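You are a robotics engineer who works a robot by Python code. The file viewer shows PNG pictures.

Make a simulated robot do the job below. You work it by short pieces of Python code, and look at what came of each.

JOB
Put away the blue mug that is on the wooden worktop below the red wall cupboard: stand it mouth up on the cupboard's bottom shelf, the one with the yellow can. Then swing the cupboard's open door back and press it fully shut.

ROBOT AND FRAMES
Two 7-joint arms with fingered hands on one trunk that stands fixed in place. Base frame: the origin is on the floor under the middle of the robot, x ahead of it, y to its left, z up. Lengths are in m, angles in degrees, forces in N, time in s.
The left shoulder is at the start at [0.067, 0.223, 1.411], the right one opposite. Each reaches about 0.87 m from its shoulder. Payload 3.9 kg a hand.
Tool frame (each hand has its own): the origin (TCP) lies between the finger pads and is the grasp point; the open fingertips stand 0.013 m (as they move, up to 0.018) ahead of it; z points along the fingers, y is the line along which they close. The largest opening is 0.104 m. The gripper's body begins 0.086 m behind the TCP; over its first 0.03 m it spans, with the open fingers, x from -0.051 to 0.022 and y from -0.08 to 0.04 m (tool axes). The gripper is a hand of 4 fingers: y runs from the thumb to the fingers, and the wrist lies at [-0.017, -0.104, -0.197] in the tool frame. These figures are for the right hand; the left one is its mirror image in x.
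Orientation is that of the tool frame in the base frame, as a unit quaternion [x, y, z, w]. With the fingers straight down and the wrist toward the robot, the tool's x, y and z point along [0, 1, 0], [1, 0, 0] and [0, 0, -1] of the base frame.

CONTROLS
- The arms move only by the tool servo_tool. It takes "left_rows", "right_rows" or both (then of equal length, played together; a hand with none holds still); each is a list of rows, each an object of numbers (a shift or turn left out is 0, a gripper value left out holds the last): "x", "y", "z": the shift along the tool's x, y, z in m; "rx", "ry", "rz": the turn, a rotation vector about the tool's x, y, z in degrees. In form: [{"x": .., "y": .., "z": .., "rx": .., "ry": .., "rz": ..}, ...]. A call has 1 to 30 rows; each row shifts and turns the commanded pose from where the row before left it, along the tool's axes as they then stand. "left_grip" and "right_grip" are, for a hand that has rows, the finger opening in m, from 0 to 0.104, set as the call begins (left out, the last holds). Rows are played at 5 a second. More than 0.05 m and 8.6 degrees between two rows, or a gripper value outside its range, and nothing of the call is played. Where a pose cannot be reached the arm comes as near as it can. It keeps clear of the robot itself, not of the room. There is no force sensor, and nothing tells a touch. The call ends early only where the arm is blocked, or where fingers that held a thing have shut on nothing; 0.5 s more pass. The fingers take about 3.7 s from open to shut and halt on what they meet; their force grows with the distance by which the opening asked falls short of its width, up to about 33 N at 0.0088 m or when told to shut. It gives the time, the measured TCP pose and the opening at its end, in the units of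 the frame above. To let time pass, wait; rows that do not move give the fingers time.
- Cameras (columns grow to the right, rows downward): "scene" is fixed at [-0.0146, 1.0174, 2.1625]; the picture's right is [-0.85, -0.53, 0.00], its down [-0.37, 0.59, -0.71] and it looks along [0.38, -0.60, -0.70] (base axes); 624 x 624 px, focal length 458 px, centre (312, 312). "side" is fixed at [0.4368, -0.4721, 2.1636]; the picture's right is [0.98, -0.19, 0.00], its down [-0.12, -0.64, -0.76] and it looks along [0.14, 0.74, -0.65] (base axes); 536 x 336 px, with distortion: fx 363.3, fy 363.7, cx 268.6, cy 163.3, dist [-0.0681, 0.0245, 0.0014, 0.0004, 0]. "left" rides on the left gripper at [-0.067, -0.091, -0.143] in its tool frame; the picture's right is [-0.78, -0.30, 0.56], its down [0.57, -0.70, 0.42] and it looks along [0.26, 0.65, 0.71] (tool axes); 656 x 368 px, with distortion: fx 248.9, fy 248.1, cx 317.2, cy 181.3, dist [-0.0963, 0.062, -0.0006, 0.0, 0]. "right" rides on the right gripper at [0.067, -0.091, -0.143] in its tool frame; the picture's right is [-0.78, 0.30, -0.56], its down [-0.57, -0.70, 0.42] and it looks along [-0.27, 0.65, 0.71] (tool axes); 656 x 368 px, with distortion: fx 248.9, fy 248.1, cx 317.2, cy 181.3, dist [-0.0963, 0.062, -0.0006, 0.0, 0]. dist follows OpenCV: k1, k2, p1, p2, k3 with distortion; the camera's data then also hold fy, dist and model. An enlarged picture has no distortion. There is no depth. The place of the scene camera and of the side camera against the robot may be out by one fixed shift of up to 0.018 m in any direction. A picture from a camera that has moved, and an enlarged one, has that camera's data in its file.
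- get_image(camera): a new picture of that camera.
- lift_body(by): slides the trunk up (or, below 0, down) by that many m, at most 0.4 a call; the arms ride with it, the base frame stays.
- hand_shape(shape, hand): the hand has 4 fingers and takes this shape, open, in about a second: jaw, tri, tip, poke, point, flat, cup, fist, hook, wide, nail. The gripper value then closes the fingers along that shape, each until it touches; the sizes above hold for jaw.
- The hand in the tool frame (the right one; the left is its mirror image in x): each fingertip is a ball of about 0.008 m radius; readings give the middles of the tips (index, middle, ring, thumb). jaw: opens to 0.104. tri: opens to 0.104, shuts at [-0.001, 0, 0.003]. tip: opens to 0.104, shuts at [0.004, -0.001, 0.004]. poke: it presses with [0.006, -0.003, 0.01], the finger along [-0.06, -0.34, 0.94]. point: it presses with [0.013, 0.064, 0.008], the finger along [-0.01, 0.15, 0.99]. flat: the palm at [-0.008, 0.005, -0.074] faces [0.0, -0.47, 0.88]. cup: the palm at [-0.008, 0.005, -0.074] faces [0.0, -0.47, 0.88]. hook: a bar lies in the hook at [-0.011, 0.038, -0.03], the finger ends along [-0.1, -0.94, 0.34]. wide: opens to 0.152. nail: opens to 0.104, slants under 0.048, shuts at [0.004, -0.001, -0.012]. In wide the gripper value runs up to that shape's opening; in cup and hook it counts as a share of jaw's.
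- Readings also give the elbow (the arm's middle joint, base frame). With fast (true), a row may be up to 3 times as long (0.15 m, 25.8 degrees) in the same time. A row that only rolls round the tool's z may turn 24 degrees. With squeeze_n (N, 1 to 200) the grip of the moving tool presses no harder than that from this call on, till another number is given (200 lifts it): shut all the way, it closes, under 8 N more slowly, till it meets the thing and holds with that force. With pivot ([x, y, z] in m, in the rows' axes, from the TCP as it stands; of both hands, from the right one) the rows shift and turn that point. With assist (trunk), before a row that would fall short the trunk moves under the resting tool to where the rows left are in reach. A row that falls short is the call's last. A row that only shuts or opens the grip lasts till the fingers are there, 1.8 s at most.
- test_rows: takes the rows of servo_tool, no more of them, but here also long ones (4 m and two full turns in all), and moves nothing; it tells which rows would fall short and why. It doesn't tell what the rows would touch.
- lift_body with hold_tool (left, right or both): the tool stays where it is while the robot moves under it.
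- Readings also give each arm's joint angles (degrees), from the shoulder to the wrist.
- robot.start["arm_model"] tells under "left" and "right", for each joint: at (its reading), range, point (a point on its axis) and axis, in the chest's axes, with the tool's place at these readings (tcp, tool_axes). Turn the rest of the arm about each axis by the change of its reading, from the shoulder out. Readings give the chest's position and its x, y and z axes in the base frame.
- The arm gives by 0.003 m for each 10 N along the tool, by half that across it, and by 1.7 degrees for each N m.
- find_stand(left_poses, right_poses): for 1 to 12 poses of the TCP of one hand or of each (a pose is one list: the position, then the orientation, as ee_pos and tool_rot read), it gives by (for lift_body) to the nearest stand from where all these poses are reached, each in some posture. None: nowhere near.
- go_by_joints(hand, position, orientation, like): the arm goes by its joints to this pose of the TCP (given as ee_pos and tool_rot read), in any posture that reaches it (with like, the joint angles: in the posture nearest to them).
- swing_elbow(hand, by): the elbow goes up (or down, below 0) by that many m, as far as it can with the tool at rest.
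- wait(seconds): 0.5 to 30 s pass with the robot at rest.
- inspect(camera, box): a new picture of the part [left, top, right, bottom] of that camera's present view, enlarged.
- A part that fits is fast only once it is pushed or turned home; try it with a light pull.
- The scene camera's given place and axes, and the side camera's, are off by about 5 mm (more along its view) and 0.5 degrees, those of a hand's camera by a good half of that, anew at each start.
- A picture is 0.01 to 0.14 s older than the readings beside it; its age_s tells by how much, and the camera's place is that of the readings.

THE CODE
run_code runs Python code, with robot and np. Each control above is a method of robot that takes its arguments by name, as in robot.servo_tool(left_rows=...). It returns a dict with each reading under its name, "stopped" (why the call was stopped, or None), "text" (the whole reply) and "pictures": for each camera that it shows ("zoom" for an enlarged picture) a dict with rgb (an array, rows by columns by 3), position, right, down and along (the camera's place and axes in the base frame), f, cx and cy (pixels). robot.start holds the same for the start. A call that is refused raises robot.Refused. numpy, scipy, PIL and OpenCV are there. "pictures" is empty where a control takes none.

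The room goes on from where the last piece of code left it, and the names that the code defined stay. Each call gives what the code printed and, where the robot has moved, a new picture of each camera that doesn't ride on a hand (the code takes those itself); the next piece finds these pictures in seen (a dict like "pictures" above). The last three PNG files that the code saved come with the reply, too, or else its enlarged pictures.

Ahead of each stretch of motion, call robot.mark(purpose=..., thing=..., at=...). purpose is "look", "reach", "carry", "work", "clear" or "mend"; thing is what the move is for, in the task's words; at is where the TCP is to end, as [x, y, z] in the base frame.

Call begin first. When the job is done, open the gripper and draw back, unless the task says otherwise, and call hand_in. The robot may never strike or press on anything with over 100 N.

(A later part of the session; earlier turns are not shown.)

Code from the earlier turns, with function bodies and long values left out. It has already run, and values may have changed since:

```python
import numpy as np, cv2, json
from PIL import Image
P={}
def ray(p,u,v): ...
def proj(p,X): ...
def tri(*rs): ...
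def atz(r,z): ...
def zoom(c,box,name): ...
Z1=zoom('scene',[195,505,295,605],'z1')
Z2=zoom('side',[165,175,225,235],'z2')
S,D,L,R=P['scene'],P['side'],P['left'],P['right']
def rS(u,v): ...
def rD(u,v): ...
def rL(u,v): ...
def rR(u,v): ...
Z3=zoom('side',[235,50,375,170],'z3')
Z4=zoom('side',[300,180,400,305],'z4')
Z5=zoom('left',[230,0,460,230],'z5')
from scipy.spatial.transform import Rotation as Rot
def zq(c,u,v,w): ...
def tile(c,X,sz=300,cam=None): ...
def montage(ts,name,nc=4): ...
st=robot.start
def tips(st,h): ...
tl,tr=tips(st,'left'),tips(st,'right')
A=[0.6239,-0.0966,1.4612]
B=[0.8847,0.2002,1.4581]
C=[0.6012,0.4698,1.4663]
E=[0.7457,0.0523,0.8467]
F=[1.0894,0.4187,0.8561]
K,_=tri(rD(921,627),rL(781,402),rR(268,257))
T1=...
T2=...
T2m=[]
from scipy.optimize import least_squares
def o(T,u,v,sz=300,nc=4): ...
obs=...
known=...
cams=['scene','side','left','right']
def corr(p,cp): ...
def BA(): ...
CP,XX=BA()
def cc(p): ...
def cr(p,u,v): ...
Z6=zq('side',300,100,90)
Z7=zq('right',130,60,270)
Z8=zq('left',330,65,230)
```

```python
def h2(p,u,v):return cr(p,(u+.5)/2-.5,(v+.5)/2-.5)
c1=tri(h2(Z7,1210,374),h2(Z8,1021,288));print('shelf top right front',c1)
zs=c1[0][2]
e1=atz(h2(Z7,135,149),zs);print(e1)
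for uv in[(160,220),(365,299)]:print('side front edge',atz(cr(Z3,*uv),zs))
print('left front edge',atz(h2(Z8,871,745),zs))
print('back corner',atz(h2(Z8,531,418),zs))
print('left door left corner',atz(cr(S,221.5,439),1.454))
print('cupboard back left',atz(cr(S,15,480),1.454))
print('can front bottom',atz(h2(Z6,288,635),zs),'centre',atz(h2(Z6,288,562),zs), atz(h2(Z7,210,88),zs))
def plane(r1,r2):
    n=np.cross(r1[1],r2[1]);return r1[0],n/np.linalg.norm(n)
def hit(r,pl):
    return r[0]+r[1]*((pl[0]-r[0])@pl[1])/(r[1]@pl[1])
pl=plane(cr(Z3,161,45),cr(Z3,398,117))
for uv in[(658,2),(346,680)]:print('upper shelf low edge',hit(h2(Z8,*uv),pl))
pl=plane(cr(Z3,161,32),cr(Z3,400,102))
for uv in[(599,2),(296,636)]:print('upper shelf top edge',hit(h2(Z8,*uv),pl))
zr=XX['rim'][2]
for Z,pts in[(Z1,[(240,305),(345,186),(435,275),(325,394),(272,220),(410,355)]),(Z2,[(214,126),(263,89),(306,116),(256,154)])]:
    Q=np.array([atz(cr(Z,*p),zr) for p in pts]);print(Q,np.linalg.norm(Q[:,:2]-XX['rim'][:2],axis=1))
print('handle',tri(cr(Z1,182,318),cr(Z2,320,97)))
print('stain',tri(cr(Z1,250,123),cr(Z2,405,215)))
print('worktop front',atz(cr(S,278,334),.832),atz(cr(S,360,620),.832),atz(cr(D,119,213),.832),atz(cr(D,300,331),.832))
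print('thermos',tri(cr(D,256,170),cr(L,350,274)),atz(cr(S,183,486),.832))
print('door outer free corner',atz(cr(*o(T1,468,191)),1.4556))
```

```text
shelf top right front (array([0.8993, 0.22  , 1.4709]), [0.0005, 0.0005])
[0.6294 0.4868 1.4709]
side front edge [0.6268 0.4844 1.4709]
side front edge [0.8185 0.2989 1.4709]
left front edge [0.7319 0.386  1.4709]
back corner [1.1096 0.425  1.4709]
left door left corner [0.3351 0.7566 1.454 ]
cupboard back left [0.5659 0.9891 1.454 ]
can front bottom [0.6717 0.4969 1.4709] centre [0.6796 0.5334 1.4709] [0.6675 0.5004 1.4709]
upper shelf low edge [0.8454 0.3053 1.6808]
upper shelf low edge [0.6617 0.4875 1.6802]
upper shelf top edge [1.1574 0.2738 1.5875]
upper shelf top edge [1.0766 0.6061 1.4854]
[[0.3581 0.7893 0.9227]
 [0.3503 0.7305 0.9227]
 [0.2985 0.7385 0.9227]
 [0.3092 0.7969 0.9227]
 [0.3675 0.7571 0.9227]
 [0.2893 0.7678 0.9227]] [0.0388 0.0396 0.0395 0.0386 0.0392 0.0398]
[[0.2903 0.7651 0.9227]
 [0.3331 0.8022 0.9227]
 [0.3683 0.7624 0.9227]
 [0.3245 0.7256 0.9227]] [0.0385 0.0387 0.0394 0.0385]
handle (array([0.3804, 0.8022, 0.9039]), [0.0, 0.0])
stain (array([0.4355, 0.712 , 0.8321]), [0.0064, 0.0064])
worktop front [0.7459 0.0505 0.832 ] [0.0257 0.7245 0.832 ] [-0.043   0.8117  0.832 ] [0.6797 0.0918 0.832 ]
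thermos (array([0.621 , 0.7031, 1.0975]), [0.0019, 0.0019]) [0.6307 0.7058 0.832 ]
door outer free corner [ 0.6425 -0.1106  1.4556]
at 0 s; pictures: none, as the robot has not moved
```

```python
from scipy.spatial.transform import Slerp
from scipy.interpolate import CubicSpline, PchipInterpolator
O=np.array([0.8993,0.22,0]);ang=np.radians(-44.5)
U=np.array([np.cos(ang),np.sin(ang),0]);N=np.array([-np.sin(ang),np.cos(ang),0]);ZZ=np.array([0,0,1.])
def W(u,n,z):return O+u*U+n*N+z*ZZ
def UN(X):X=np.array(X)-O;return np.stack([X@U,X@N,X@ZZ],-1)
AM=robot.start['arm_model']
def fk(h,q,chest=np.array([-0.0005,0.0001,1.4117])):
    m=AM[h];Rm=np.eye(3);t=np.zeros(3);pts=[];axs=[]
    for i in range(7):
        p=np.array(m['point'][i]);a=np.array(m['axis'][i]);a=a/np.linalg.norm(a)
        pts.append(Rm@p+t+chest);axs.append(Rm@a)
        Ri=Rot.from_rotvec(a*np.radians(q[i]-m['at'][i])).as_matrix()
        t=Rm@(p-Ri@p)+t;Rm=Rm@Ri
    return Rm@np.array(m['tcp'])+t+chest,Rot.from_matrix(Rm@np.array(m['tool_axes']).T),np.array(pts),np.array(axs)
def ik(h,q,p,Rr,chest=np.array([-0.0005,0.0001,1.4117]),it=60,k=0.0):
    q=np.array(q,float);rg=np.array(AM[h]['range'])
    for j in range(it):
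        x,Rx,pts,axs=fk(h,q,chest)
        e=np.r_[p-x,0.3*(Rr*Rx.inv()).as_rotvec()]
        J=np.vstack([np.cross(axs,x-pts).T,0.3*axs.T])
        Ji=J.T@np.linalg.inv(J@J.T+1e-4*np.eye(6))
        dq=Ji@e
        if k and j<5:
            s=(q-rg.mean(1))/(np.diff(rg)[:,0]/2);dq+=(np.eye(7)-Ji@J)@(-k*s**3)
        dq*=min(1,0.2/max(1e-9,abs(dq).max()))
        q=np.clip(q+np.degrees(dq),rg[:,0],rg[:,1])
        if j>6 and np.linalg.norm(e)<1e-4:break
    return q,np.linalg.norm(e)
def side_rot(head,pitch):
    h,p=np.radians([head,pitch]);z=np.array([np.cos(h)*np.cos(p),np.sin(h)*np.cos(p),-np.sin(p)]);y=np.array([-np.sin(h),np.cos(h),0])
    return Rot.from_matrix(np.stack([np.cross(y,z),y,z],1))
def pose(st,h):return np.array(st[h+'_ee_pos']),Rot.from_quat(st[h+'_tool_rot'])
def torows(p0,R0,poses):
    rows=[]
    for p,Rr in poses:
        d=R0.inv().apply(p-p0);r=np.degrees((R0.inv()*Rr).as_rotvec())
        rows.append(dict(zip(['x','y','z','rx','ry','rz'],map(float,np.r_[d,r]))));p0,R0=p,Rr
    return rows
def rowmax(rows):
    a=np.array([[r[k] for k in['x','y','z','rx','ry','rz']] for r in rows]);return np.linalg.norm(a[:,:3],axis=1).max().round(4),np.linalg.norm(a[:,3:],axis=1).max().round(2),len(rows)
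def bez(C,t):
    C=[np.array(c,float) for c in C]
    while len(C)>1:C=[(1-t)*a+t*b for a,b in zip(C[:-1],C[1:])]
    return C[0]
def prof(n,a=0.15,b=0.25):
    t=(np.arange(n)+.5)/n;v=np.minimum(1,np.minimum(0.25+0.75*t/max(a,1e-6),0.2+0.8*(1-t)/max(b,1e-6)));return np.cumsum(v)/v.sum()
def path(C,R0,R1,n,r0=0,r1=1,a=0.15,b=0.25):
    ts=np.linspace(0,1,400);Q=np.array([bez(C,t) for t in ts]);s=np.r_[0,np.cumsum(np.linalg.norm(np.diff(Q,axis=0),axis=1))];s/=s[-1]
    sl=Slerp([0,1],Rot.concatenate([R0,R1]))
    return [(bez(C,np.interp(f,s,ts)),sl(np.clip((f-r0)/(r1-r0),0,1))) for f in prof(n,a,b)]
def sim(h,q,poses,chest=np.array([-0.0005,0.0001,1.4117]),k=0.05,every=2):
    out=[]
    for i,(p,Rr) in enumerate(poses):
        q,e=ik(h,q,p,Rr,chest,k=k);pts=fk(h,q,chest)[2];out.append(q)
        if i%every==0 or i==len(poses)-1:print(i,q.round(0),round(e,4),'tcp',UN(p).round(3),'wr',UN(pts[5]).round(3),'el',UN(pts[3]).round(3),'fing',UN(p+Rr.apply([0.035 if h=='left' else -0.035,.075,0])).round(3))
    return out
mug=np.array([0.3289,0.7638,0.83]);print(UN(mug))
Rg=side_rot(33,15);zg=Rg.apply([0,0,1]);pg=mug+[0,0,0.060]
pre=pg-0.10*zg+[0,0,0.015]
p0,R0=pose(st,'left');print(np.degrees((R0.inv()*Rg).magnitude()))
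P1=path([p0,[0.36,0.46,1.45],[0.2,0.64,1.05],pre],R0,Rg,27,0,0.92)
rows=torows(p0,R0,P1);print(rowmax(rows))
qs=sim('left',st['left_joint angles'],P1)
t=robot.test_rows(left_rows=rows);print(t)
```

```text
[-0.788  -0.0119  0.83  ]
135.4505316377355
(np.float64(0.0377), np.float64(6.46), 27)
0 [ -3. 137.  42.  58. 124. -99.   4.] 0.0 tcp [-0.506 -0.157  1.706] wr [-0.595 -0.223  1.9  ] el [-0.702 -0.428  1.635] fing [-0.48  -0.079  1.707]
2 [  15.  116.   38.   85.  107. -100.   22.] 0.0 tcp [-0.517 -0.165  1.661] wr [-0.615 -0.245  1.845] el [-0.761 -0.394  1.561] fing [-0.499 -0.084  1.666]
4 [  17.   88.   50.  110.   85. -111.   37.] 0.0 tcp [-0.537 -0.173  1.593] wr [-0.644 -0.277  1.759] el [-0.763 -0.343  1.434] fing [-0.533 -0.091  1.603]
6 [   4.   69.   63.  129.   73. -109.   44.] 0.0 tcp [-0.561 -0.18   1.522] wr [-0.671 -0.308  1.668] el [-0.771 -0.362  1.334] fing [-0.573 -0.099  1.534]
8 [  -8.   50.   67.  143.   62. -101.   46.] 0.0 tcp [-0.589 -0.183  1.452] wr [-0.694 -0.335  1.576] el [-0.778 -0.427  1.247] fing [-0.616 -0.106  1.465]
10 [ -8.  24.  64. 144.  44. -95.  40.] 0.0655 tcp [-0.618 -0.185  1.382] wr [-0.733 -0.323  1.464] el [-0.713 -0.497  1.16 ] fing [-0.66  -0.114  1.393]
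12 [  7.  -4.  68. 144.  27. -89.  21.] 0.0906 tcp [-0.649 -0.184  1.313] wr [-0.734 -0.336  1.354] el [-0.567 -0.54   1.125] fing [-0.703 -0.121  1.32 ]
14 [ 15. -19.  81. 144.  28. -74.  12.] 0.0612 tcp [-0.68  -0.18   1.245] wr [-0.733 -0.366  1.279] el [-0.49  -0.576  1.14 ] fing [-0.744 -0.128  1.246]
16 [ 27. -23.  98. 142.  35. -62.   4.] 0.0112 tcp [-0.712 -0.174  1.176] wr [-0.74  -0.388  1.233] el [-0.448 -0.567  1.159] fing [-0.783 -0.134  1.169]
18 [ 33. -23. 110. 131.  43. -52.  -1.] 0.0 tcp [-0.743 -0.165  1.108] wr [-0.738 -0.384  1.15 ] el [-0.432 -0.555  1.169] fing [-0.819 -0.136  1.092]
20 [ 32. -19. 113. 117.  50. -40.  -2.] 0.0 tcp [-0.772 -0.151  1.041] wr [-0.736 -0.368  1.078] el [-0.443 -0.542  1.163] fing [-0.849 -0.135  1.016]
22 [ 30. -15. 113. 104.  58. -30.  -4.] 0.0 tcp [-0.793 -0.135  0.988] wr [-0.733 -0.347  1.023] el [-0.463 -0.529  1.155] fing [-0.868 -0.127  0.954]
24 [ 23. -10. 108.  94.  68. -27. -11.] 0.0 tcp [-0.805 -0.119  0.951] wr [-0.745 -0.331  0.986] el [-0.497 -0.527  1.141] fing [-0.88  -0.111  0.917]
26 [ 19.  -8. 105.  87.  75. -24. -17.] 0.0 tcp [-0.809 -0.106  0.931] wr [-0.749 -0.318  0.965] el [-0.52  -0.526  1.135] fing [-0.884 -0.099  0.897]
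{'stopped': None, 'text': 'left hand would fall short: row 10, 11, 12, 13, 14, 15 (row 10: joint 4, 6 at its end (1 is at the shoulder); short by 0.027 m and 5.0 degrees; another posture of the arm reaches the last pose; with assist the robot looks for a place from which the rows are in reach)\nleft fingertips at the last pose, as now bent (base frame): [[0.22, 0.763, 0.942], [0.215, 0.761, 0.919], [0.206, 0.755, 0.897], [0.28, 0.66, 0.931]]', 'left hand would fall short': 'row 10, 11, 12, 13, 14, 15 (row 10: joint 4, 6 at its end (1 is at the shoulder); short by 0.027 m and 5.0 degrees; another posture of the arm reaches the last pose; with assist the robot looks for a place from which the rows are in reach)', 'left fingertips at the last pose, as now bent (base frame)': [[0.22, 0.763, 0.942], [0.215, 0.761, 0.919], [0.206, 0.755, 0.897], [0.28, 0.66, 0.931]], 'pictures': {}}
at 0 s; pictures: scene, side
```

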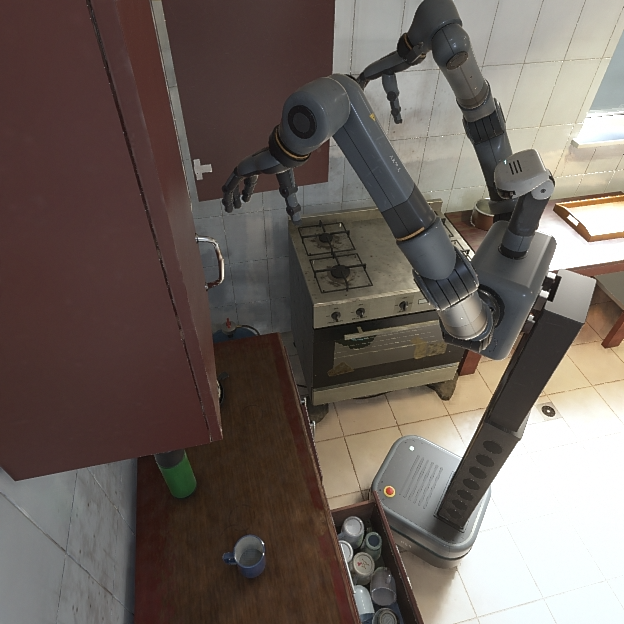

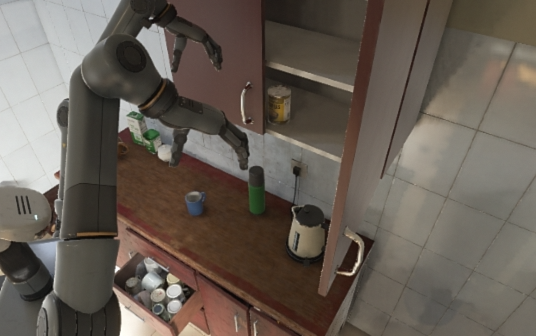

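```python
P1=path([p0,W(-0.76,-0.175,1.56),W(-0.86,-0.13,1.33),pre],R0,Rg,27,0,0.92)
rows=torows(p0,R0,P1);print(rowmax(rows))
qs=sim('left',st['left_joint angles'],P1)
t=robot.test_rows(left_rows=rows);print(t['text'])
P2=path([pre,pg],Rg,Rg,6)
q2=sim('left',qs[-1],P2,every=10)
Rp=side_rot(14,15);pp=W(-0.19,0.085,1.471+0.06);print(pp)
pe=W(-0.25,-0.13,1.471+0.06+0.025)
P3=path([pg,pg+[0,0,0.2],W(-0.4,-0.12,1.15),W(-0.27,-0.17,1.35),pe],Rg,Rp,26,0.15,1)
q3=sim('left',q2[-1],P3)
P4=path([pe,pp+[0,0,0.02]],Rp,Rp,8)
q4=sim('left',q3[-1],P4)
print(robot.find_stand(left_poses=[list(pg)+list(Rg.as_quat()),list(pe)+list(Rp.as_quat()),list(pp)+list(Rp.as_quat())])['text'])
print('thermos',UN([0.625,0.705,1.1]),'kettle',UN(XX['K']),'A',UN(XX['A']),'B',UN(XX['B']),'C',UN(XX['C']),UN([0.6425,-0.1106,1.4556]),UN([0.3351,0.7566,1.454]))
```

```text
(np.float64(0.0397), np.float64(6.46), 27)
0 [  -4.  138.   42.   55.  124. -101.    2.] 0.0 tcp [-0.515 -0.156  1.711] wr [-0.605 -0.221  1.905] el [-0.699 -0.428  1.637] fing [-0.489 -0.078  1.713]
2 [  16.  119.   38.   76.  108. -103.   15.] 0.0 tcp [-0.556 -0.158  1.684] wr [-0.654 -0.238  1.868] el [-0.759 -0.402  1.573] fing [-0.538 -0.078  1.689]
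4 [  16.   94.   57.   94.   85. -115.   25.] 0.0007 tcp [-0.615 -0.16   1.637] wr [-0.722 -0.263  1.803] el [-0.77  -0.354  1.465] fing [-0.611 -0.078  1.646]
6 [   3.   78.   76.  108.   76. -115.   28.] 0.0 tcp [-0.671 -0.159  1.58 ] wr [-0.781 -0.287  1.726] el [-0.786 -0.363  1.382] fing [-0.683 -0.078  1.593]
8 [  -4.   62.   83.  118.   69. -109.   29.] 0.0 tcp [-0.719 -0.156  1.517] wr [-0.824 -0.308  1.642] el [-0.79  -0.395  1.302] fing [-0.746 -0.078  1.53 ]
10 [ -8.  45.  86. 126.  63. -99.  29.] 0.0 tcp [-0.757 -0.15   1.448] wr [-0.851 -0.324  1.552] el [-0.777 -0.445  1.229] fing [-0.799 -0.079  1.459]
12 [ -9.  27.  85. 131.  55. -87.  29.] 0.0 tcp [-0.786 -0.143  1.374] wr [-0.862 -0.335  1.458] el [-0.737 -0.498  1.172] fing [-0.84  -0.081  1.381]
14 [ -6.  12.  83. 131.  47. -73.  27.] 0.0 tcp [-0.806 -0.136  1.298] wr [-0.859 -0.342  1.364] el [-0.677 -0.539  1.136] fing [-0.87  -0.084  1.299]
16 [ -1.  -1.  83. 128.  41. -59.  26.] 0.0 tcp [-0.817 -0.128  1.219] wr [-0.843 -0.344  1.272] el [-0.614 -0.565  1.122] fing [-0.889 -0.088  1.213]
18 [  4. -10.  85. 121.  38. -43.  26.] 0.0 tcp [-0.822 -0.121  1.14 ] wr [-0.817 -0.341  1.182] el [-0.564 -0.577  1.123] fing [-0.898 -0.093  1.124]
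20 [  9. -14.  87. 111.  38. -28.  26.] 0.0 tcp [-0.821 -0.115  1.062] wr [-0.784 -0.332  1.099] el [-0.533 -0.576  1.127] fing [-0.897 -0.099  1.036]
22 [ 11. -14.  87. 100.  41. -15.  27.] 0.0 tcp [-0.816 -0.111  1.   ] wr [-0.756 -0.323  1.034] el [-0.525 -0.57   1.129] fing [-0.892 -0.103  0.966]
24 [  3. -11.  77.  91.  52.  -6.  23.] 0.0 tcp [-0.812 -0.108  0.956] wr [-0.752 -0.32   0.991] el [-0.561 -0.584  1.123] fing [-0.887 -0.1    0.922]
26 [-3. -8. 68. 85. 57.  2. 24.] 0.0 tcp [-0.809 -0.106  0.931] wr [-0.749 -0.318  0.965] el [-0.591 -0.592  1.121] fing [-0.884 -0.099  0.897]
every row is in reach
left fingertips at the last pose, as now bent (base frame): [[0.219, 0.763, 0.941], [0.215, 0.761, 0.919], [0.206, 0.755, 0.897], [0.28, 0.66, 0.931]]
0 [-3. -5. 67. 82. 58.  4. 24.] 0.0 tcp [-0.806 -0.094  0.926] wr [-0.746 -0.306  0.96 ] el [-0.597 -0.581  1.121] fing [-0.881 -0.087  0.892]
5 [ 2. 15. 51. 52. 60. 20. 34.] 0.0 tcp [-0.788 -0.012  0.89 ] wr [-0.728 -0.224  0.925] el [-0.64  -0.489  1.139] fing [-0.863 -0.005  0.856]
[0.8234 0.4138 1.531 ]
0 [ 3. 11. 57. 59. 61. 15. 28.] 0.0 tcp [-0.787 -0.012  0.904] wr [-0.727 -0.224  0.939] el [-0.628 -0.5    1.134] fing [-0.862 -0.005  0.87 ]
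2 [17. -1. 83. 77. 53. -4. 11.] 0.0 tcp [-0.772 -0.016  0.954] wr [-0.712 -0.229  0.988] el [-0.544 -0.501  1.135] fing [-0.847 -0.009  0.92 ]
4 [ 34. -11.  98.  95.  34. -14.  13.] 0.0 tcp [-0.724 -0.03   1.015] wr [-0.666 -0.242  1.05 ] el [-0.453 -0.495  1.168] fing [-0.8   -0.022  0.981]
6 [ 45. -20. 101. 108.  23. -17.  16.] 0.0 tcp [-0.663 -0.048  1.066] wr [-0.611 -0.262  1.101] el [-0.394 -0.517  1.203] fing [-0.737 -0.037  1.033]
8 [ 71. -23. 121. 120.  32. -26.  -8.] 0.0062 tcp [-0.597 -0.066  1.112] wr [-0.556 -0.281  1.148] el [-0.329 -0.51   1.286] fing [-0.671 -0.053  1.078]
10 [ 95. -23. 139. 128.  38. -31. -28.] 0.0001 tcp [-0.53  -0.085  1.157] wr [-0.494 -0.303  1.192] el [-0.293 -0.522  1.378] fing [-0.604 -0.069  1.124]
12 [113. -23. 147. 133.  43. -29. -42.] 0.0362 tcp [-0.465 -0.103  1.205] wr [-0.444 -0.309  1.254] el [-0.285 -0.55   1.453] fing [-0.539 -0.085  1.171]
14 [129. -23. 147. 137.  47. -21. -50.] 0.1221 tcp [-0.404 -0.12   1.257] wr [-0.416 -0.305  1.34 ] el [-0.294 -0.585  1.515] fing [-0.477 -0.099  1.223]
16 [143. -23. 147. 138.  48. -11. -55.] 0.1682 tcp [-0.348 -0.133  1.316] wr [-0.393 -0.311  1.413] el [-0.312 -0.621  1.557] fing [-0.42  -0.109  1.283]
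18 [153. -23. 147. 125.  -2.   7. -18.] 0.121 tcp [-0.302 -0.141  1.384] wr [-0.342 -0.324  1.465] el [-0.331 -0.651  1.583] fing [-0.373 -0.115  1.35 ]
20 [161. -23. 147. 120.  -2.  12. -30.] 0.0941 tcp [-0.271 -0.142  1.455] wr [-0.309 -0.34   1.534] el [-0.351 -0.679  1.601] fing [-0.341 -0.114  1.421]
22 [164. -23. 147. 116.   9.  14. -47.] 0.0448 tcp [-0.257 -0.137  1.51 ] wr [-0.282 -0.347  1.566] el [-0.357 -0.686  1.604] fing [-0.326 -0.107  1.476]
24 [164. -23. 147. 113.  15.  16. -57.] 0.0047 tcp [-0.251 -0.132  1.545] wr [-0.264 -0.351  1.582] el [-0.358 -0.687  1.605] fing [-0.32  -0.101  1.512]
25 [164. -22. 147. 112.  15.  17. -58.] 0.0 tcp [-0.25  -0.13   1.556] wr [-0.262 -0.35   1.591] el [-0.36  -0.685  1.61 ] fing [-0.319 -0.099  1.522]
0 [160. -20. 145. 109.  15.  16. -57.] 0.0 tcp [-0.245 -0.112  1.556] wr [-0.257 -0.332  1.59 ] el [-0.354 -0.667  1.611] fing [-0.314 -0.081  1.522]
2 [148. -13. 138.  97.  17.  16. -58.] 0.0 tcp [-0.227 -0.049  1.554] wr [-0.24  -0.269  1.589] el [-0.337 -0.603  1.608] fing [-0.296 -0.017  1.52 ]
4 [136.  -6. 131.  82.  20.  19. -59.] 0.0 tcp [-0.21   0.015  1.553] wr [-0.222 -0.205  1.587] el [-0.329 -0.538  1.593] fing [-0.278  0.047  1.519]
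6 [125.   1. 123.  64.  26.  25. -60.] 0.0 tcp [-0.194  0.072  1.551] wr [-0.206 -0.148  1.586] el [-0.333 -0.473  1.568] fing [-0.262  0.104  1.517]
7 [122.   3. 121.  60.  28.  26. -60.] 0.0 tcp [-0.19   0.085  1.551] wr [-0.202 -0.135  1.586] el [-0.336 -0.458  1.56 ] fing [-0.259  0.116  1.517]
by: None
thermos [-0.5356  0.1537  1.1   ] kettle [-0.2474  0.0947  1.0705] A [ 0.0321 -0.4173  1.4556] B [ 0.0004 -0.0231  1.4558] C [-0.3832 -0.0172  1.4529] [ 0.0486 -0.4158  1.4556] [-0.7785 -0.0127  1.454 ]
at 0 s; pictures: scene, side
```

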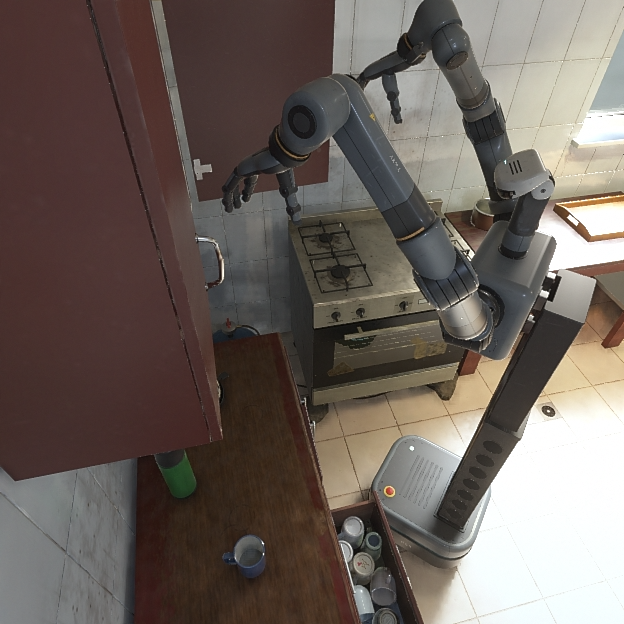

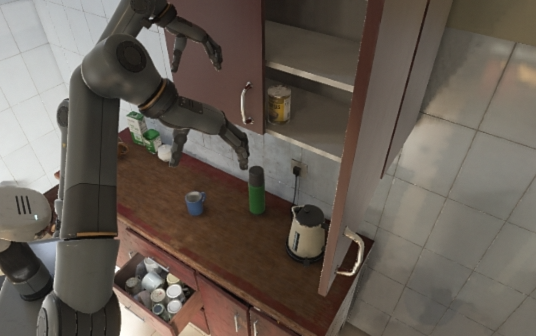

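```python
def pl7(p,Rr):return [float(x) for x in list(p)+list(Rr.as_quat())]
for nm,p,Rr in[('pre',pre,Rg),('pg',pg,Rg),('pe',pe,Rp),('pp',pp,Rp)]:
    print(nm,robot.find_stand(left_poses=[pl7(p,Rr)]))
for hd in[-5,5,14]:
  for u,n in[(-0.19,0.085),(-0.21,0.07),(-0.23,0.075)]:
    print(hd,u,n,robot.find_stand(left_poses=[pl7(W(u,n,1.531),side_rot(hd,15))])['text'])
```

```text
pre {'stopped': None, 'text': 'by: -0.1', 'by': -0.1, 'pictures': {}}
pg {'stopped': None, 'text': 'by: -0.2', 'by': -0.2, 'pictures': {}}
pe {'stopped': None, 'text': 'by: 0.0', 'by': 0.0, 'pictures': {}}
pp {'stopped': None, 'text': 'by: None', 'by': None, 'pictures': {}}
-5 -0.19 0.085 by: 0.0
-5 -0.21 0.07 by: 0.0
-5 -0.23 0.075 by: 0.0
5 -0.19 0.085 by: 0.0
5 -0.21 0.07 by: 0.0
5 -0.23 0.075 by: 0.0
14 -0.19 0.085 by: None
14 -0.21 0.07 by: 0.0
14 -0.23 0.075 by: 0.0
at 0 s; pictures: scene, side
```

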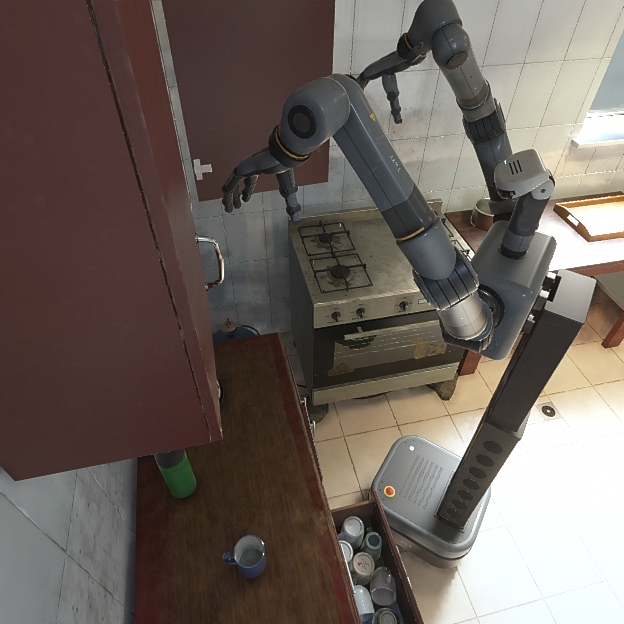

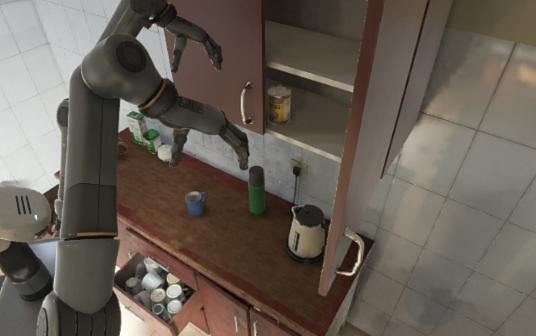

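```python
Rp=side_rot(5,15);pp=W(-0.20,0.08,1.531);pe=W(-0.26,-0.125,1.555)
P3=path([pg,pg+[0,0,0.2],W(-0.4,-0.10,1.15),W(-0.27,-0.15,1.35),pe],Rg,Rp,26,0.15,1)
allp=P1[2::3]+[(pg,Rg)]+P3[1::2]+[(pp+[0,0,.02],Rp),(pp,Rp)]
print(len(allp));print(robot.test_rows(left_rows=torows(p0,R0,allp))['text'])
for hd in [15,25,33]:
  for pt in [15,25,35]:
    print(hd,pt,robot.find_stand(left_poses=[pl7(pg,side_rot(hd,pt))])['text'])
```

```text
25
every row is in reach
left fingertips at the last pose, as now bent (base frame): [[0.812, 0.476, 1.542], [0.807, 0.476, 1.519], [0.797, 0.475, 1.497], [0.818, 0.357, 1.531]]
15 15 by: -0.2
15 25 by: -0.2
15 35 by: -0.2
25 15 by: -0.2
25 25 by: -0.2
25 35 by: -0.1
33 15 by: -0.2
33 25 by: -0.2
33 35 by: -0.1
at 0 s; pictures: scene, side
```

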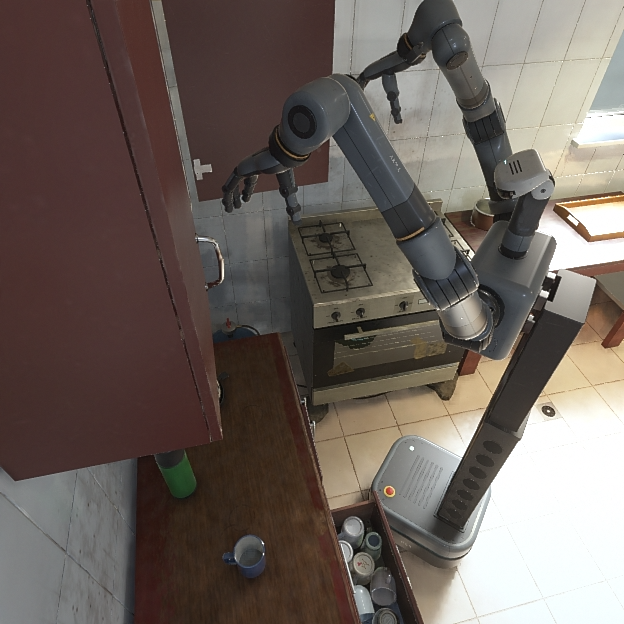

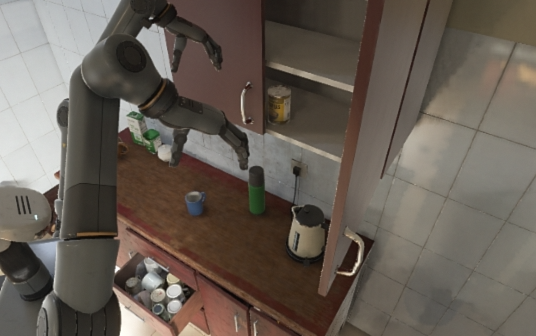

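```python
def show(r,h=None):
    global cur;cur=r
    print('stopped:',r['stopped'],'clock',r.get('clock'),'chest',r.get('chest position'))
    for hh in([h] if h else['left','right']):
        print(hh,r[hh+'_ee_pos'],UN(r[hh+'_ee_pos']),r[hh+'_tool_rot'],'w',r[hh+'_gripper_width'],'q',r[hh+'_joint angles'],'el',r[hh+'_elbow'],'tips',r[hh+'_fingertips'])
def grab(c,name=None,s=2):
    p=robot.get_image(camera=c)['pictures'][c];p['cam']=c
    if name:Image.fromarray(p['rgb']).resize((p['rgb'].shape[1]*s,p['rgb'].shape[0]*s),Image.BICUBIC).save(name)
    return p
robot.mark(purpose='reach',thing='blue mug',at=[float(x) for x in pg])
r=robot.servo_tool(left_rows=torows(p0,R0,P1),left_grip=0.104)
show(r);print(pre,Rg.as_quat());print(r['text'])
L1=grab('left','l.png')
```

```text
stopped: None clock 5.9 chest [-0.0006, 0.0003, 1.4118]
left [0.2448, 0.7105, 0.9296] [-0.8106 -0.1089  0.9296] [-0.225, 0.762, 0.173, 0.582] w 0.1039 q [33.7, 0.2, 126.8, 86.2, 66.1, -38.7, -25.4] el [0.2228, 0.2364, 1.1601] tips [[-0.0125, 0.0586, 0.004], [0.0111, 0.0602, 0.0046], [0.0349, 0.0602, 0.0001], [-0.0002, -0.0598, 0.0012]]
right [0.4372, 0.0369, 1.7467] [-0.2013 -0.4545  1.7467] [0.707, 0.707, 0.001, -0.001] w 0.1037 q [142.9, 36.3, -62.2, 62.6, 98.3, -114.8, 62.1] el [0.2418, -0.2089, 1.6902] tips [[0.0117, 0.0594, 0.0035], [-0.0107, 0.0597, 0.0042], [-0.0346, 0.0602, -0.0006], [-0.0001, -0.0595, 0.0]]
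[0.2479 0.7112 0.9309] [-0.2253  0.7607  0.1729  0.5837]
clock: 5.9
left_ee_pos: [0.2448, 0.7105, 0.9296]
left_tool_rot: [-0.225, 0.762, 0.173, 0.582]
left_gripper_width: 0.1039
left_shape: jaw
left_fingertips: [[-0.0125, 0.0586, 0.004], [0.0111, 0.0602, 0.0046], [0.0349, 0.0602, 0.0001], [-0.0002, -0.0598, 0.0012]]
left_joint angles: [33.7, 0.2, 126.8, 86.2, 66.1, -38.7, -25.4]
left_elbow: [0.2228, 0.2364, 1.1601]
right_ee_pos: [0.4372, 0.0369, 1.7467]
right_tool_rot: [0.707, 0.707, 0.001, -0.001]
right_gripper_width: 0.1037
right_shape: jaw
right_fingertips: [[0.0117, 0.0594, 0.0035], [-0.0107, 0.0597, 0.0042], [-0.0346, 0.0602, -0.0006], [-0.0001, -0.0595, 0.0]]
right_joint angles: [142.9, 36.3, -62.2, 62.6, 98.3, -114.8, 62.1]
right_elbow: [0.2418, -0.2089, 1.6902]
left joints allow a turn about the tool's z of: [70.0, -180.0]
trunk travel left (down, up): [-0.864, 0.076]
chest position: [-0.0006, 0.0003, 1.4118]
chest axes: [[1.0, 0.0, 0.0], [0.0, 1.0, -0.0003], [0.0, 0.0003, 1.0]]
at 6 s; pictures: scene, side, l.png
```

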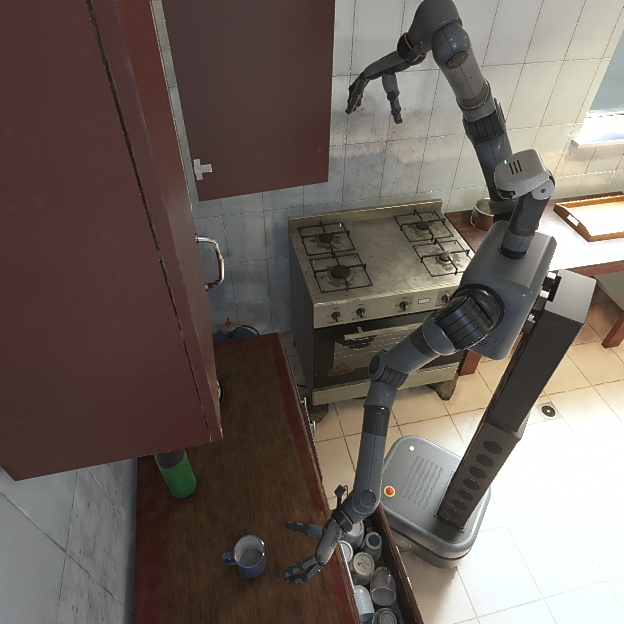

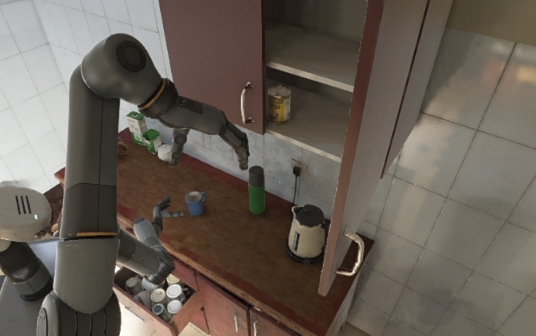

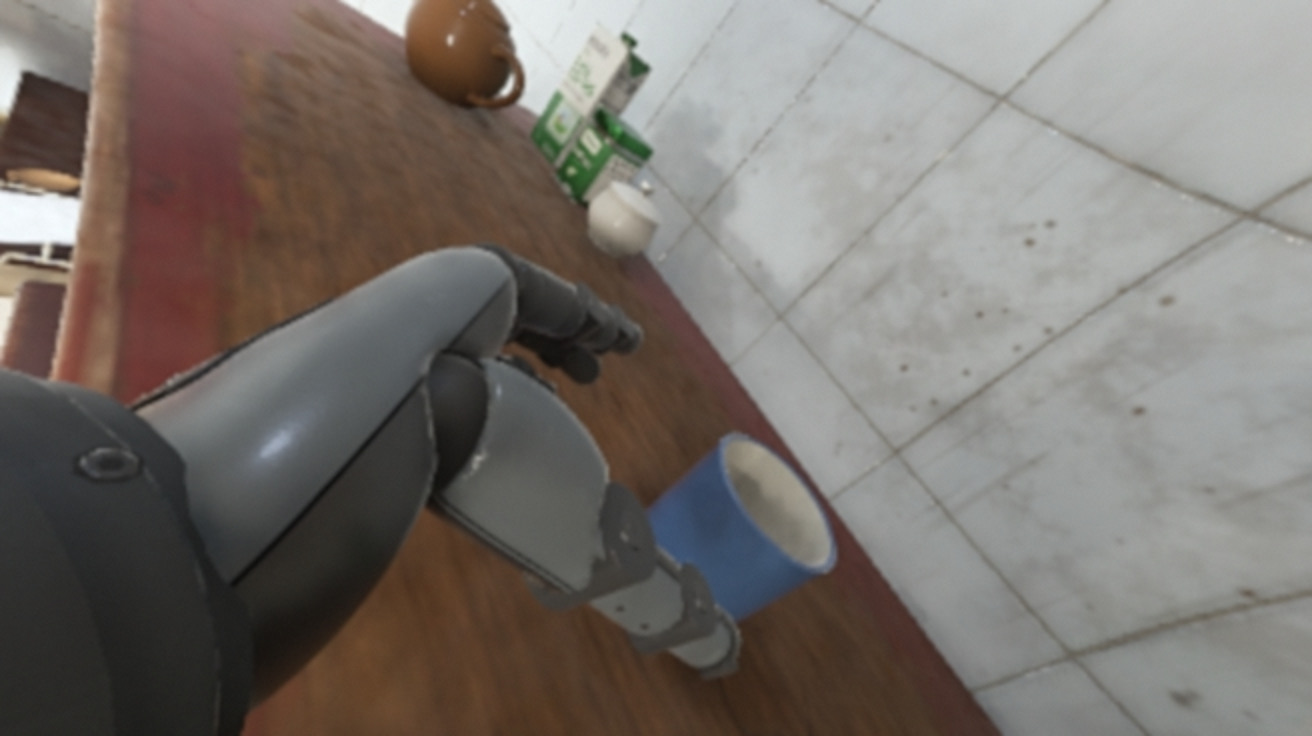

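```python
def circ(c,r,n=40):
    a=np.linspace(0,2*np.pi,n,endpoint=False);return np.array(c)+np.stack([r*np.cos(a),r*np.sin(a),0*a],1)
def over(p,sets,name,s=2,gam=0.8):
    im=np.array(Image.fromarray(p['rgb']).resize((p['rgb'].shape[1]*s,p['rgb'].shape[0]*s),Image.BICUBIC))
    im=(255*(im/255.)**gam).astype(np.uint8)
    for X,col in zip(sets,[(255,0,0),(0,255,0),(255,255,0),(0,255,255),(255,0,255)]*3):
        for u,v in proj(p,X):
            if abs(u)<1e4 and abs(v)<1e4:cv2.circle(im,(int(round((u+.5)*s-.5)),int(round((v+.5)*s-.5))),2,col,-1)
    Image.fromarray(im).save(name)
def zat(c,X,w):
    p=grab(c);u,v=proj(cc(p) if c in('scene','side') else p,X)[0];z=zq(c,u,v,w);z['cam']=c
    return cc(z) if c in('scene','side') else z
tl=tips(cur,'left')
sets=[circ(XX['rim'],.039),circ(mug,.039),tl]
a=zat('left',mug+[0,0,.05],230);over(a,sets,'a.png')
b=zat('scene',mug+[-.05,-.03,.07],130);over(b,sets,'b.png')
c=zat('side',mug+[-.05,-.03,.07],100);over(c,sets,'c.png')
```

```text
at 6 s; pictures: a.png, b.png, c.png
```

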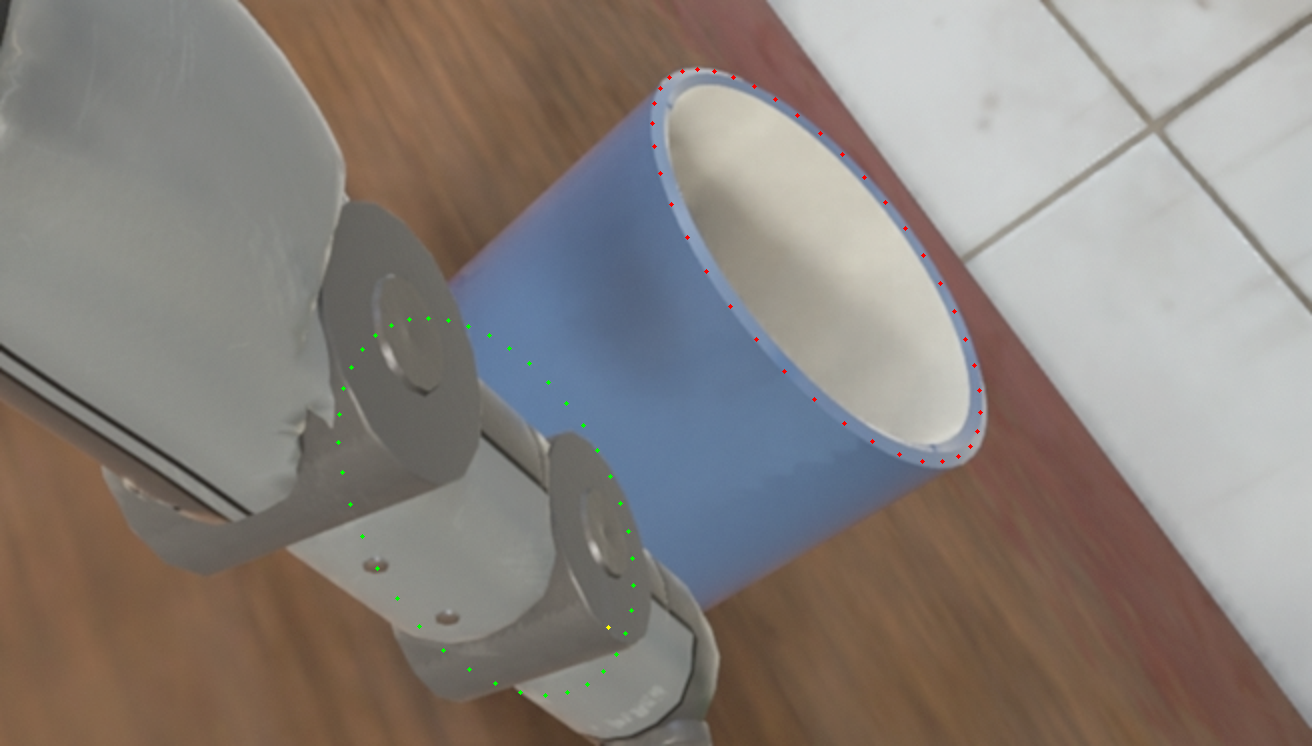

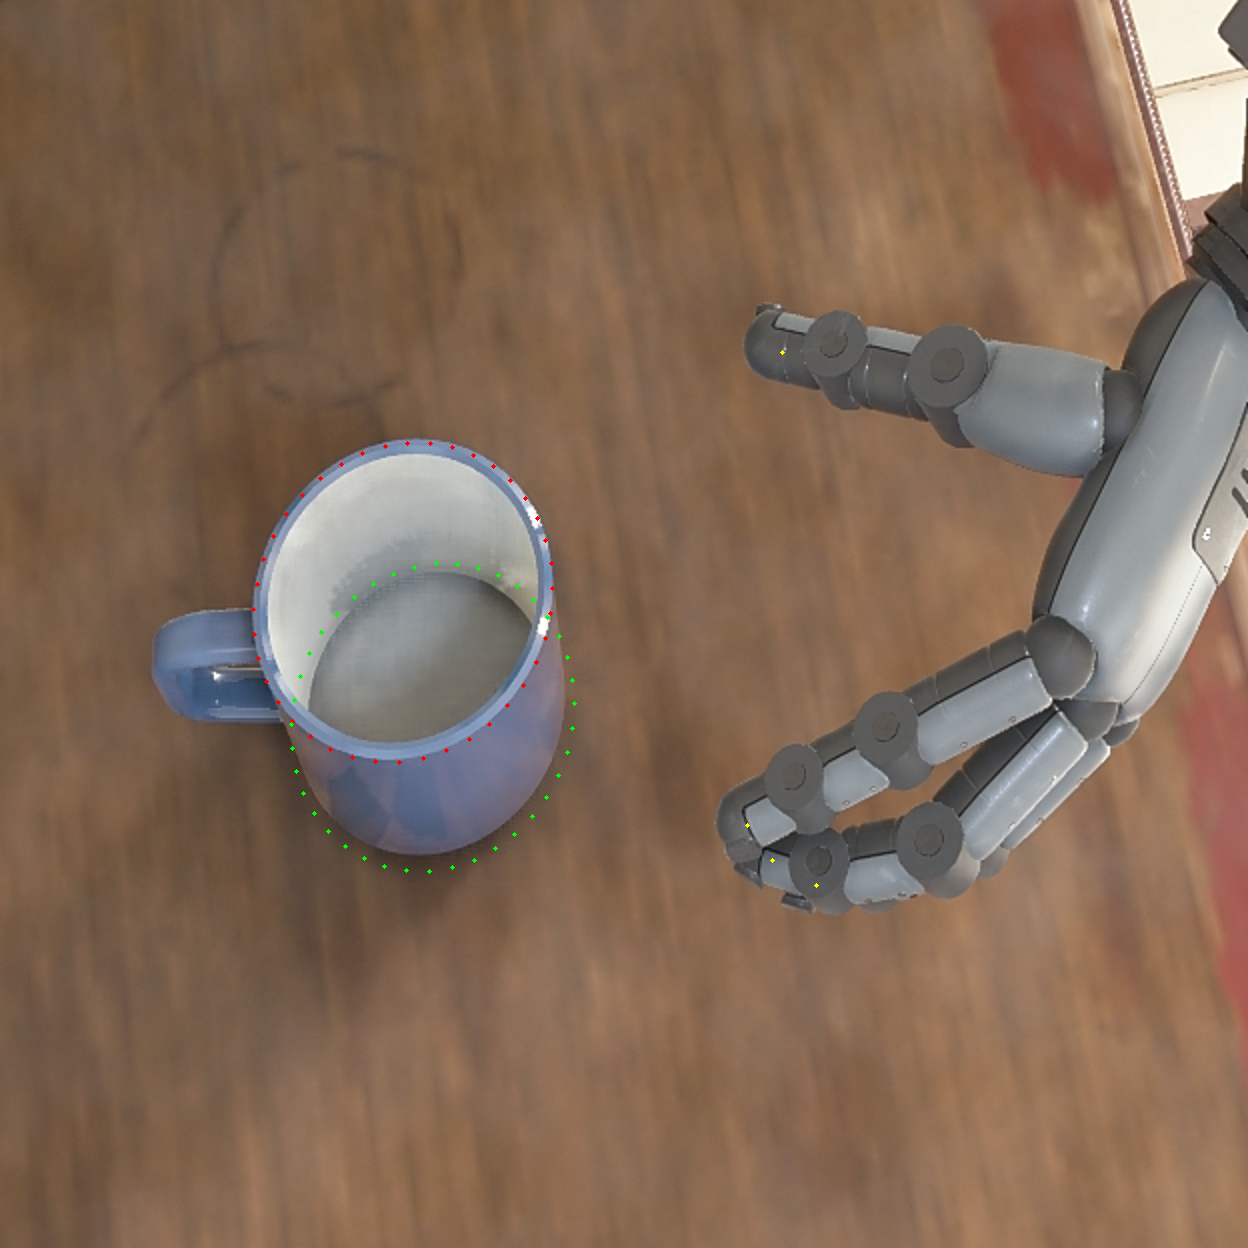

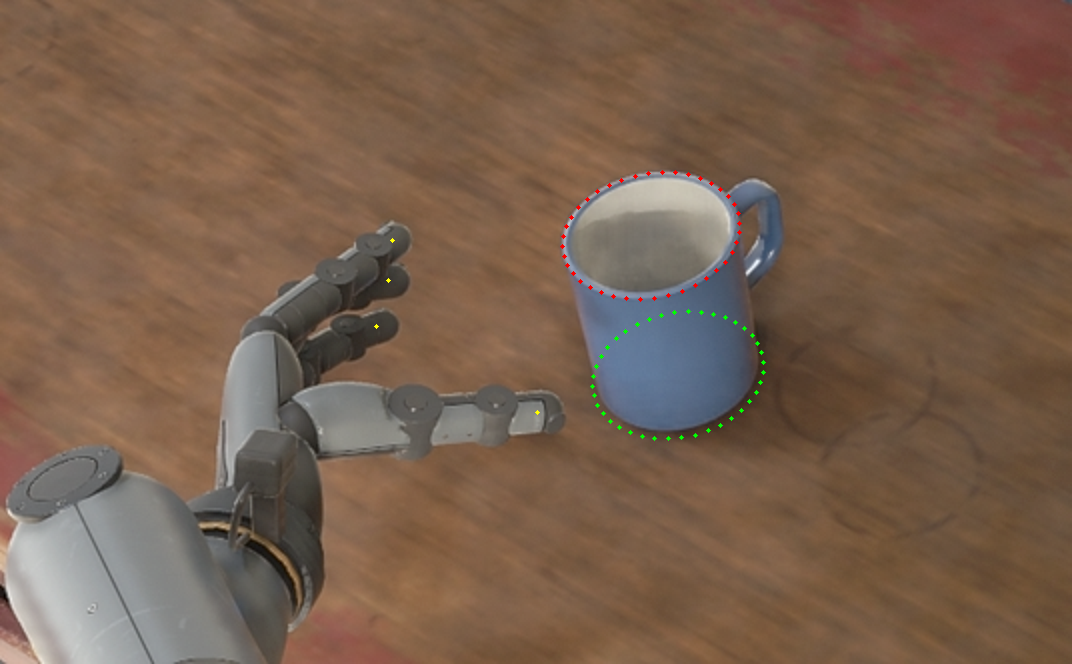

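```python
p0,R0=pose(cur,'left')
hd=np.array([np.cos(np.radians(33)),np.sin(np.radians(33)),0])
pg=np.array([0.3289,0.7638,0.889])+0.003*hd
P2=path([p0,pg-0.05*zg,pg],R0,Rg,7,a=0.2,b=0.5)
rows=torows(p0,R0,P2);print(rowmax(rows))
r=robot.servo_tool(left_rows=rows);show(r,'left');print(pg)
if r['stopped'] is None and np.linalg.norm(np.array(r['left_ee_pos'])-pg)<0.005:
    r=robot.servo_tool(left_rows=[{}],left_grip=0.0,squeeze_n=22);show(r,'left')
tl=tips(cur,'left');sets=[circ(XX['rim'],.039),circ(mug,.039),tl]
a=grab('left');over(a,sets,'a.png')
b=zat('scene',mug+[-.02,-.02,.07],130);over(b,sets,'b.png')
c=zat('side',mug+[-.02,-.02,.07],100);over(c,sets,'c.png')
```

```text
(np.float64(0.0215), np.float64(0.05), 7)
stopped: None clock 7.7 chest [-0.0006, 0.0003, 1.4117]
left [0.3344, 0.7657, 0.89] [-0.7854 -0.0067  0.89  ] [-0.226, 0.758, 0.174, 0.586] w 0.1039 q [28.9, 16.5, 125.5, 52.5, 85.1, -32.0, -54.2] el [0.2076, 0.3178, 1.1695] tips [[-0.0125, 0.0586, 0.004], [0.0111, 0.0602, 0.0046], [0.0349, 0.0602, 0.0001], [-0.0002, -0.0598, 0.0012]]
[0.3314 0.7654 0.889 ]
stopped: None clock 9.8 chest [-0.0005, 0.0004, 1.4118]
left [0.3345, 0.7658, 0.8899] [-0.7854 -0.0066  0.8899] [-0.224, 0.759, 0.174, 0.586] w 0.065 q [28.9, 16.5, 125.4, 52.6, 84.9, -31.9, -54.0] el [0.2076, 0.3178, 1.1695] tips [[-0.01, 0.0397, 0.0035], [0.0111, 0.0411, 0.0038], [0.032, 0.0419, -0.0005], [-0.0001, -0.0418, 0.0029]]
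at 10 s; pictures: scene, side, a.png, b.png, c.png
```

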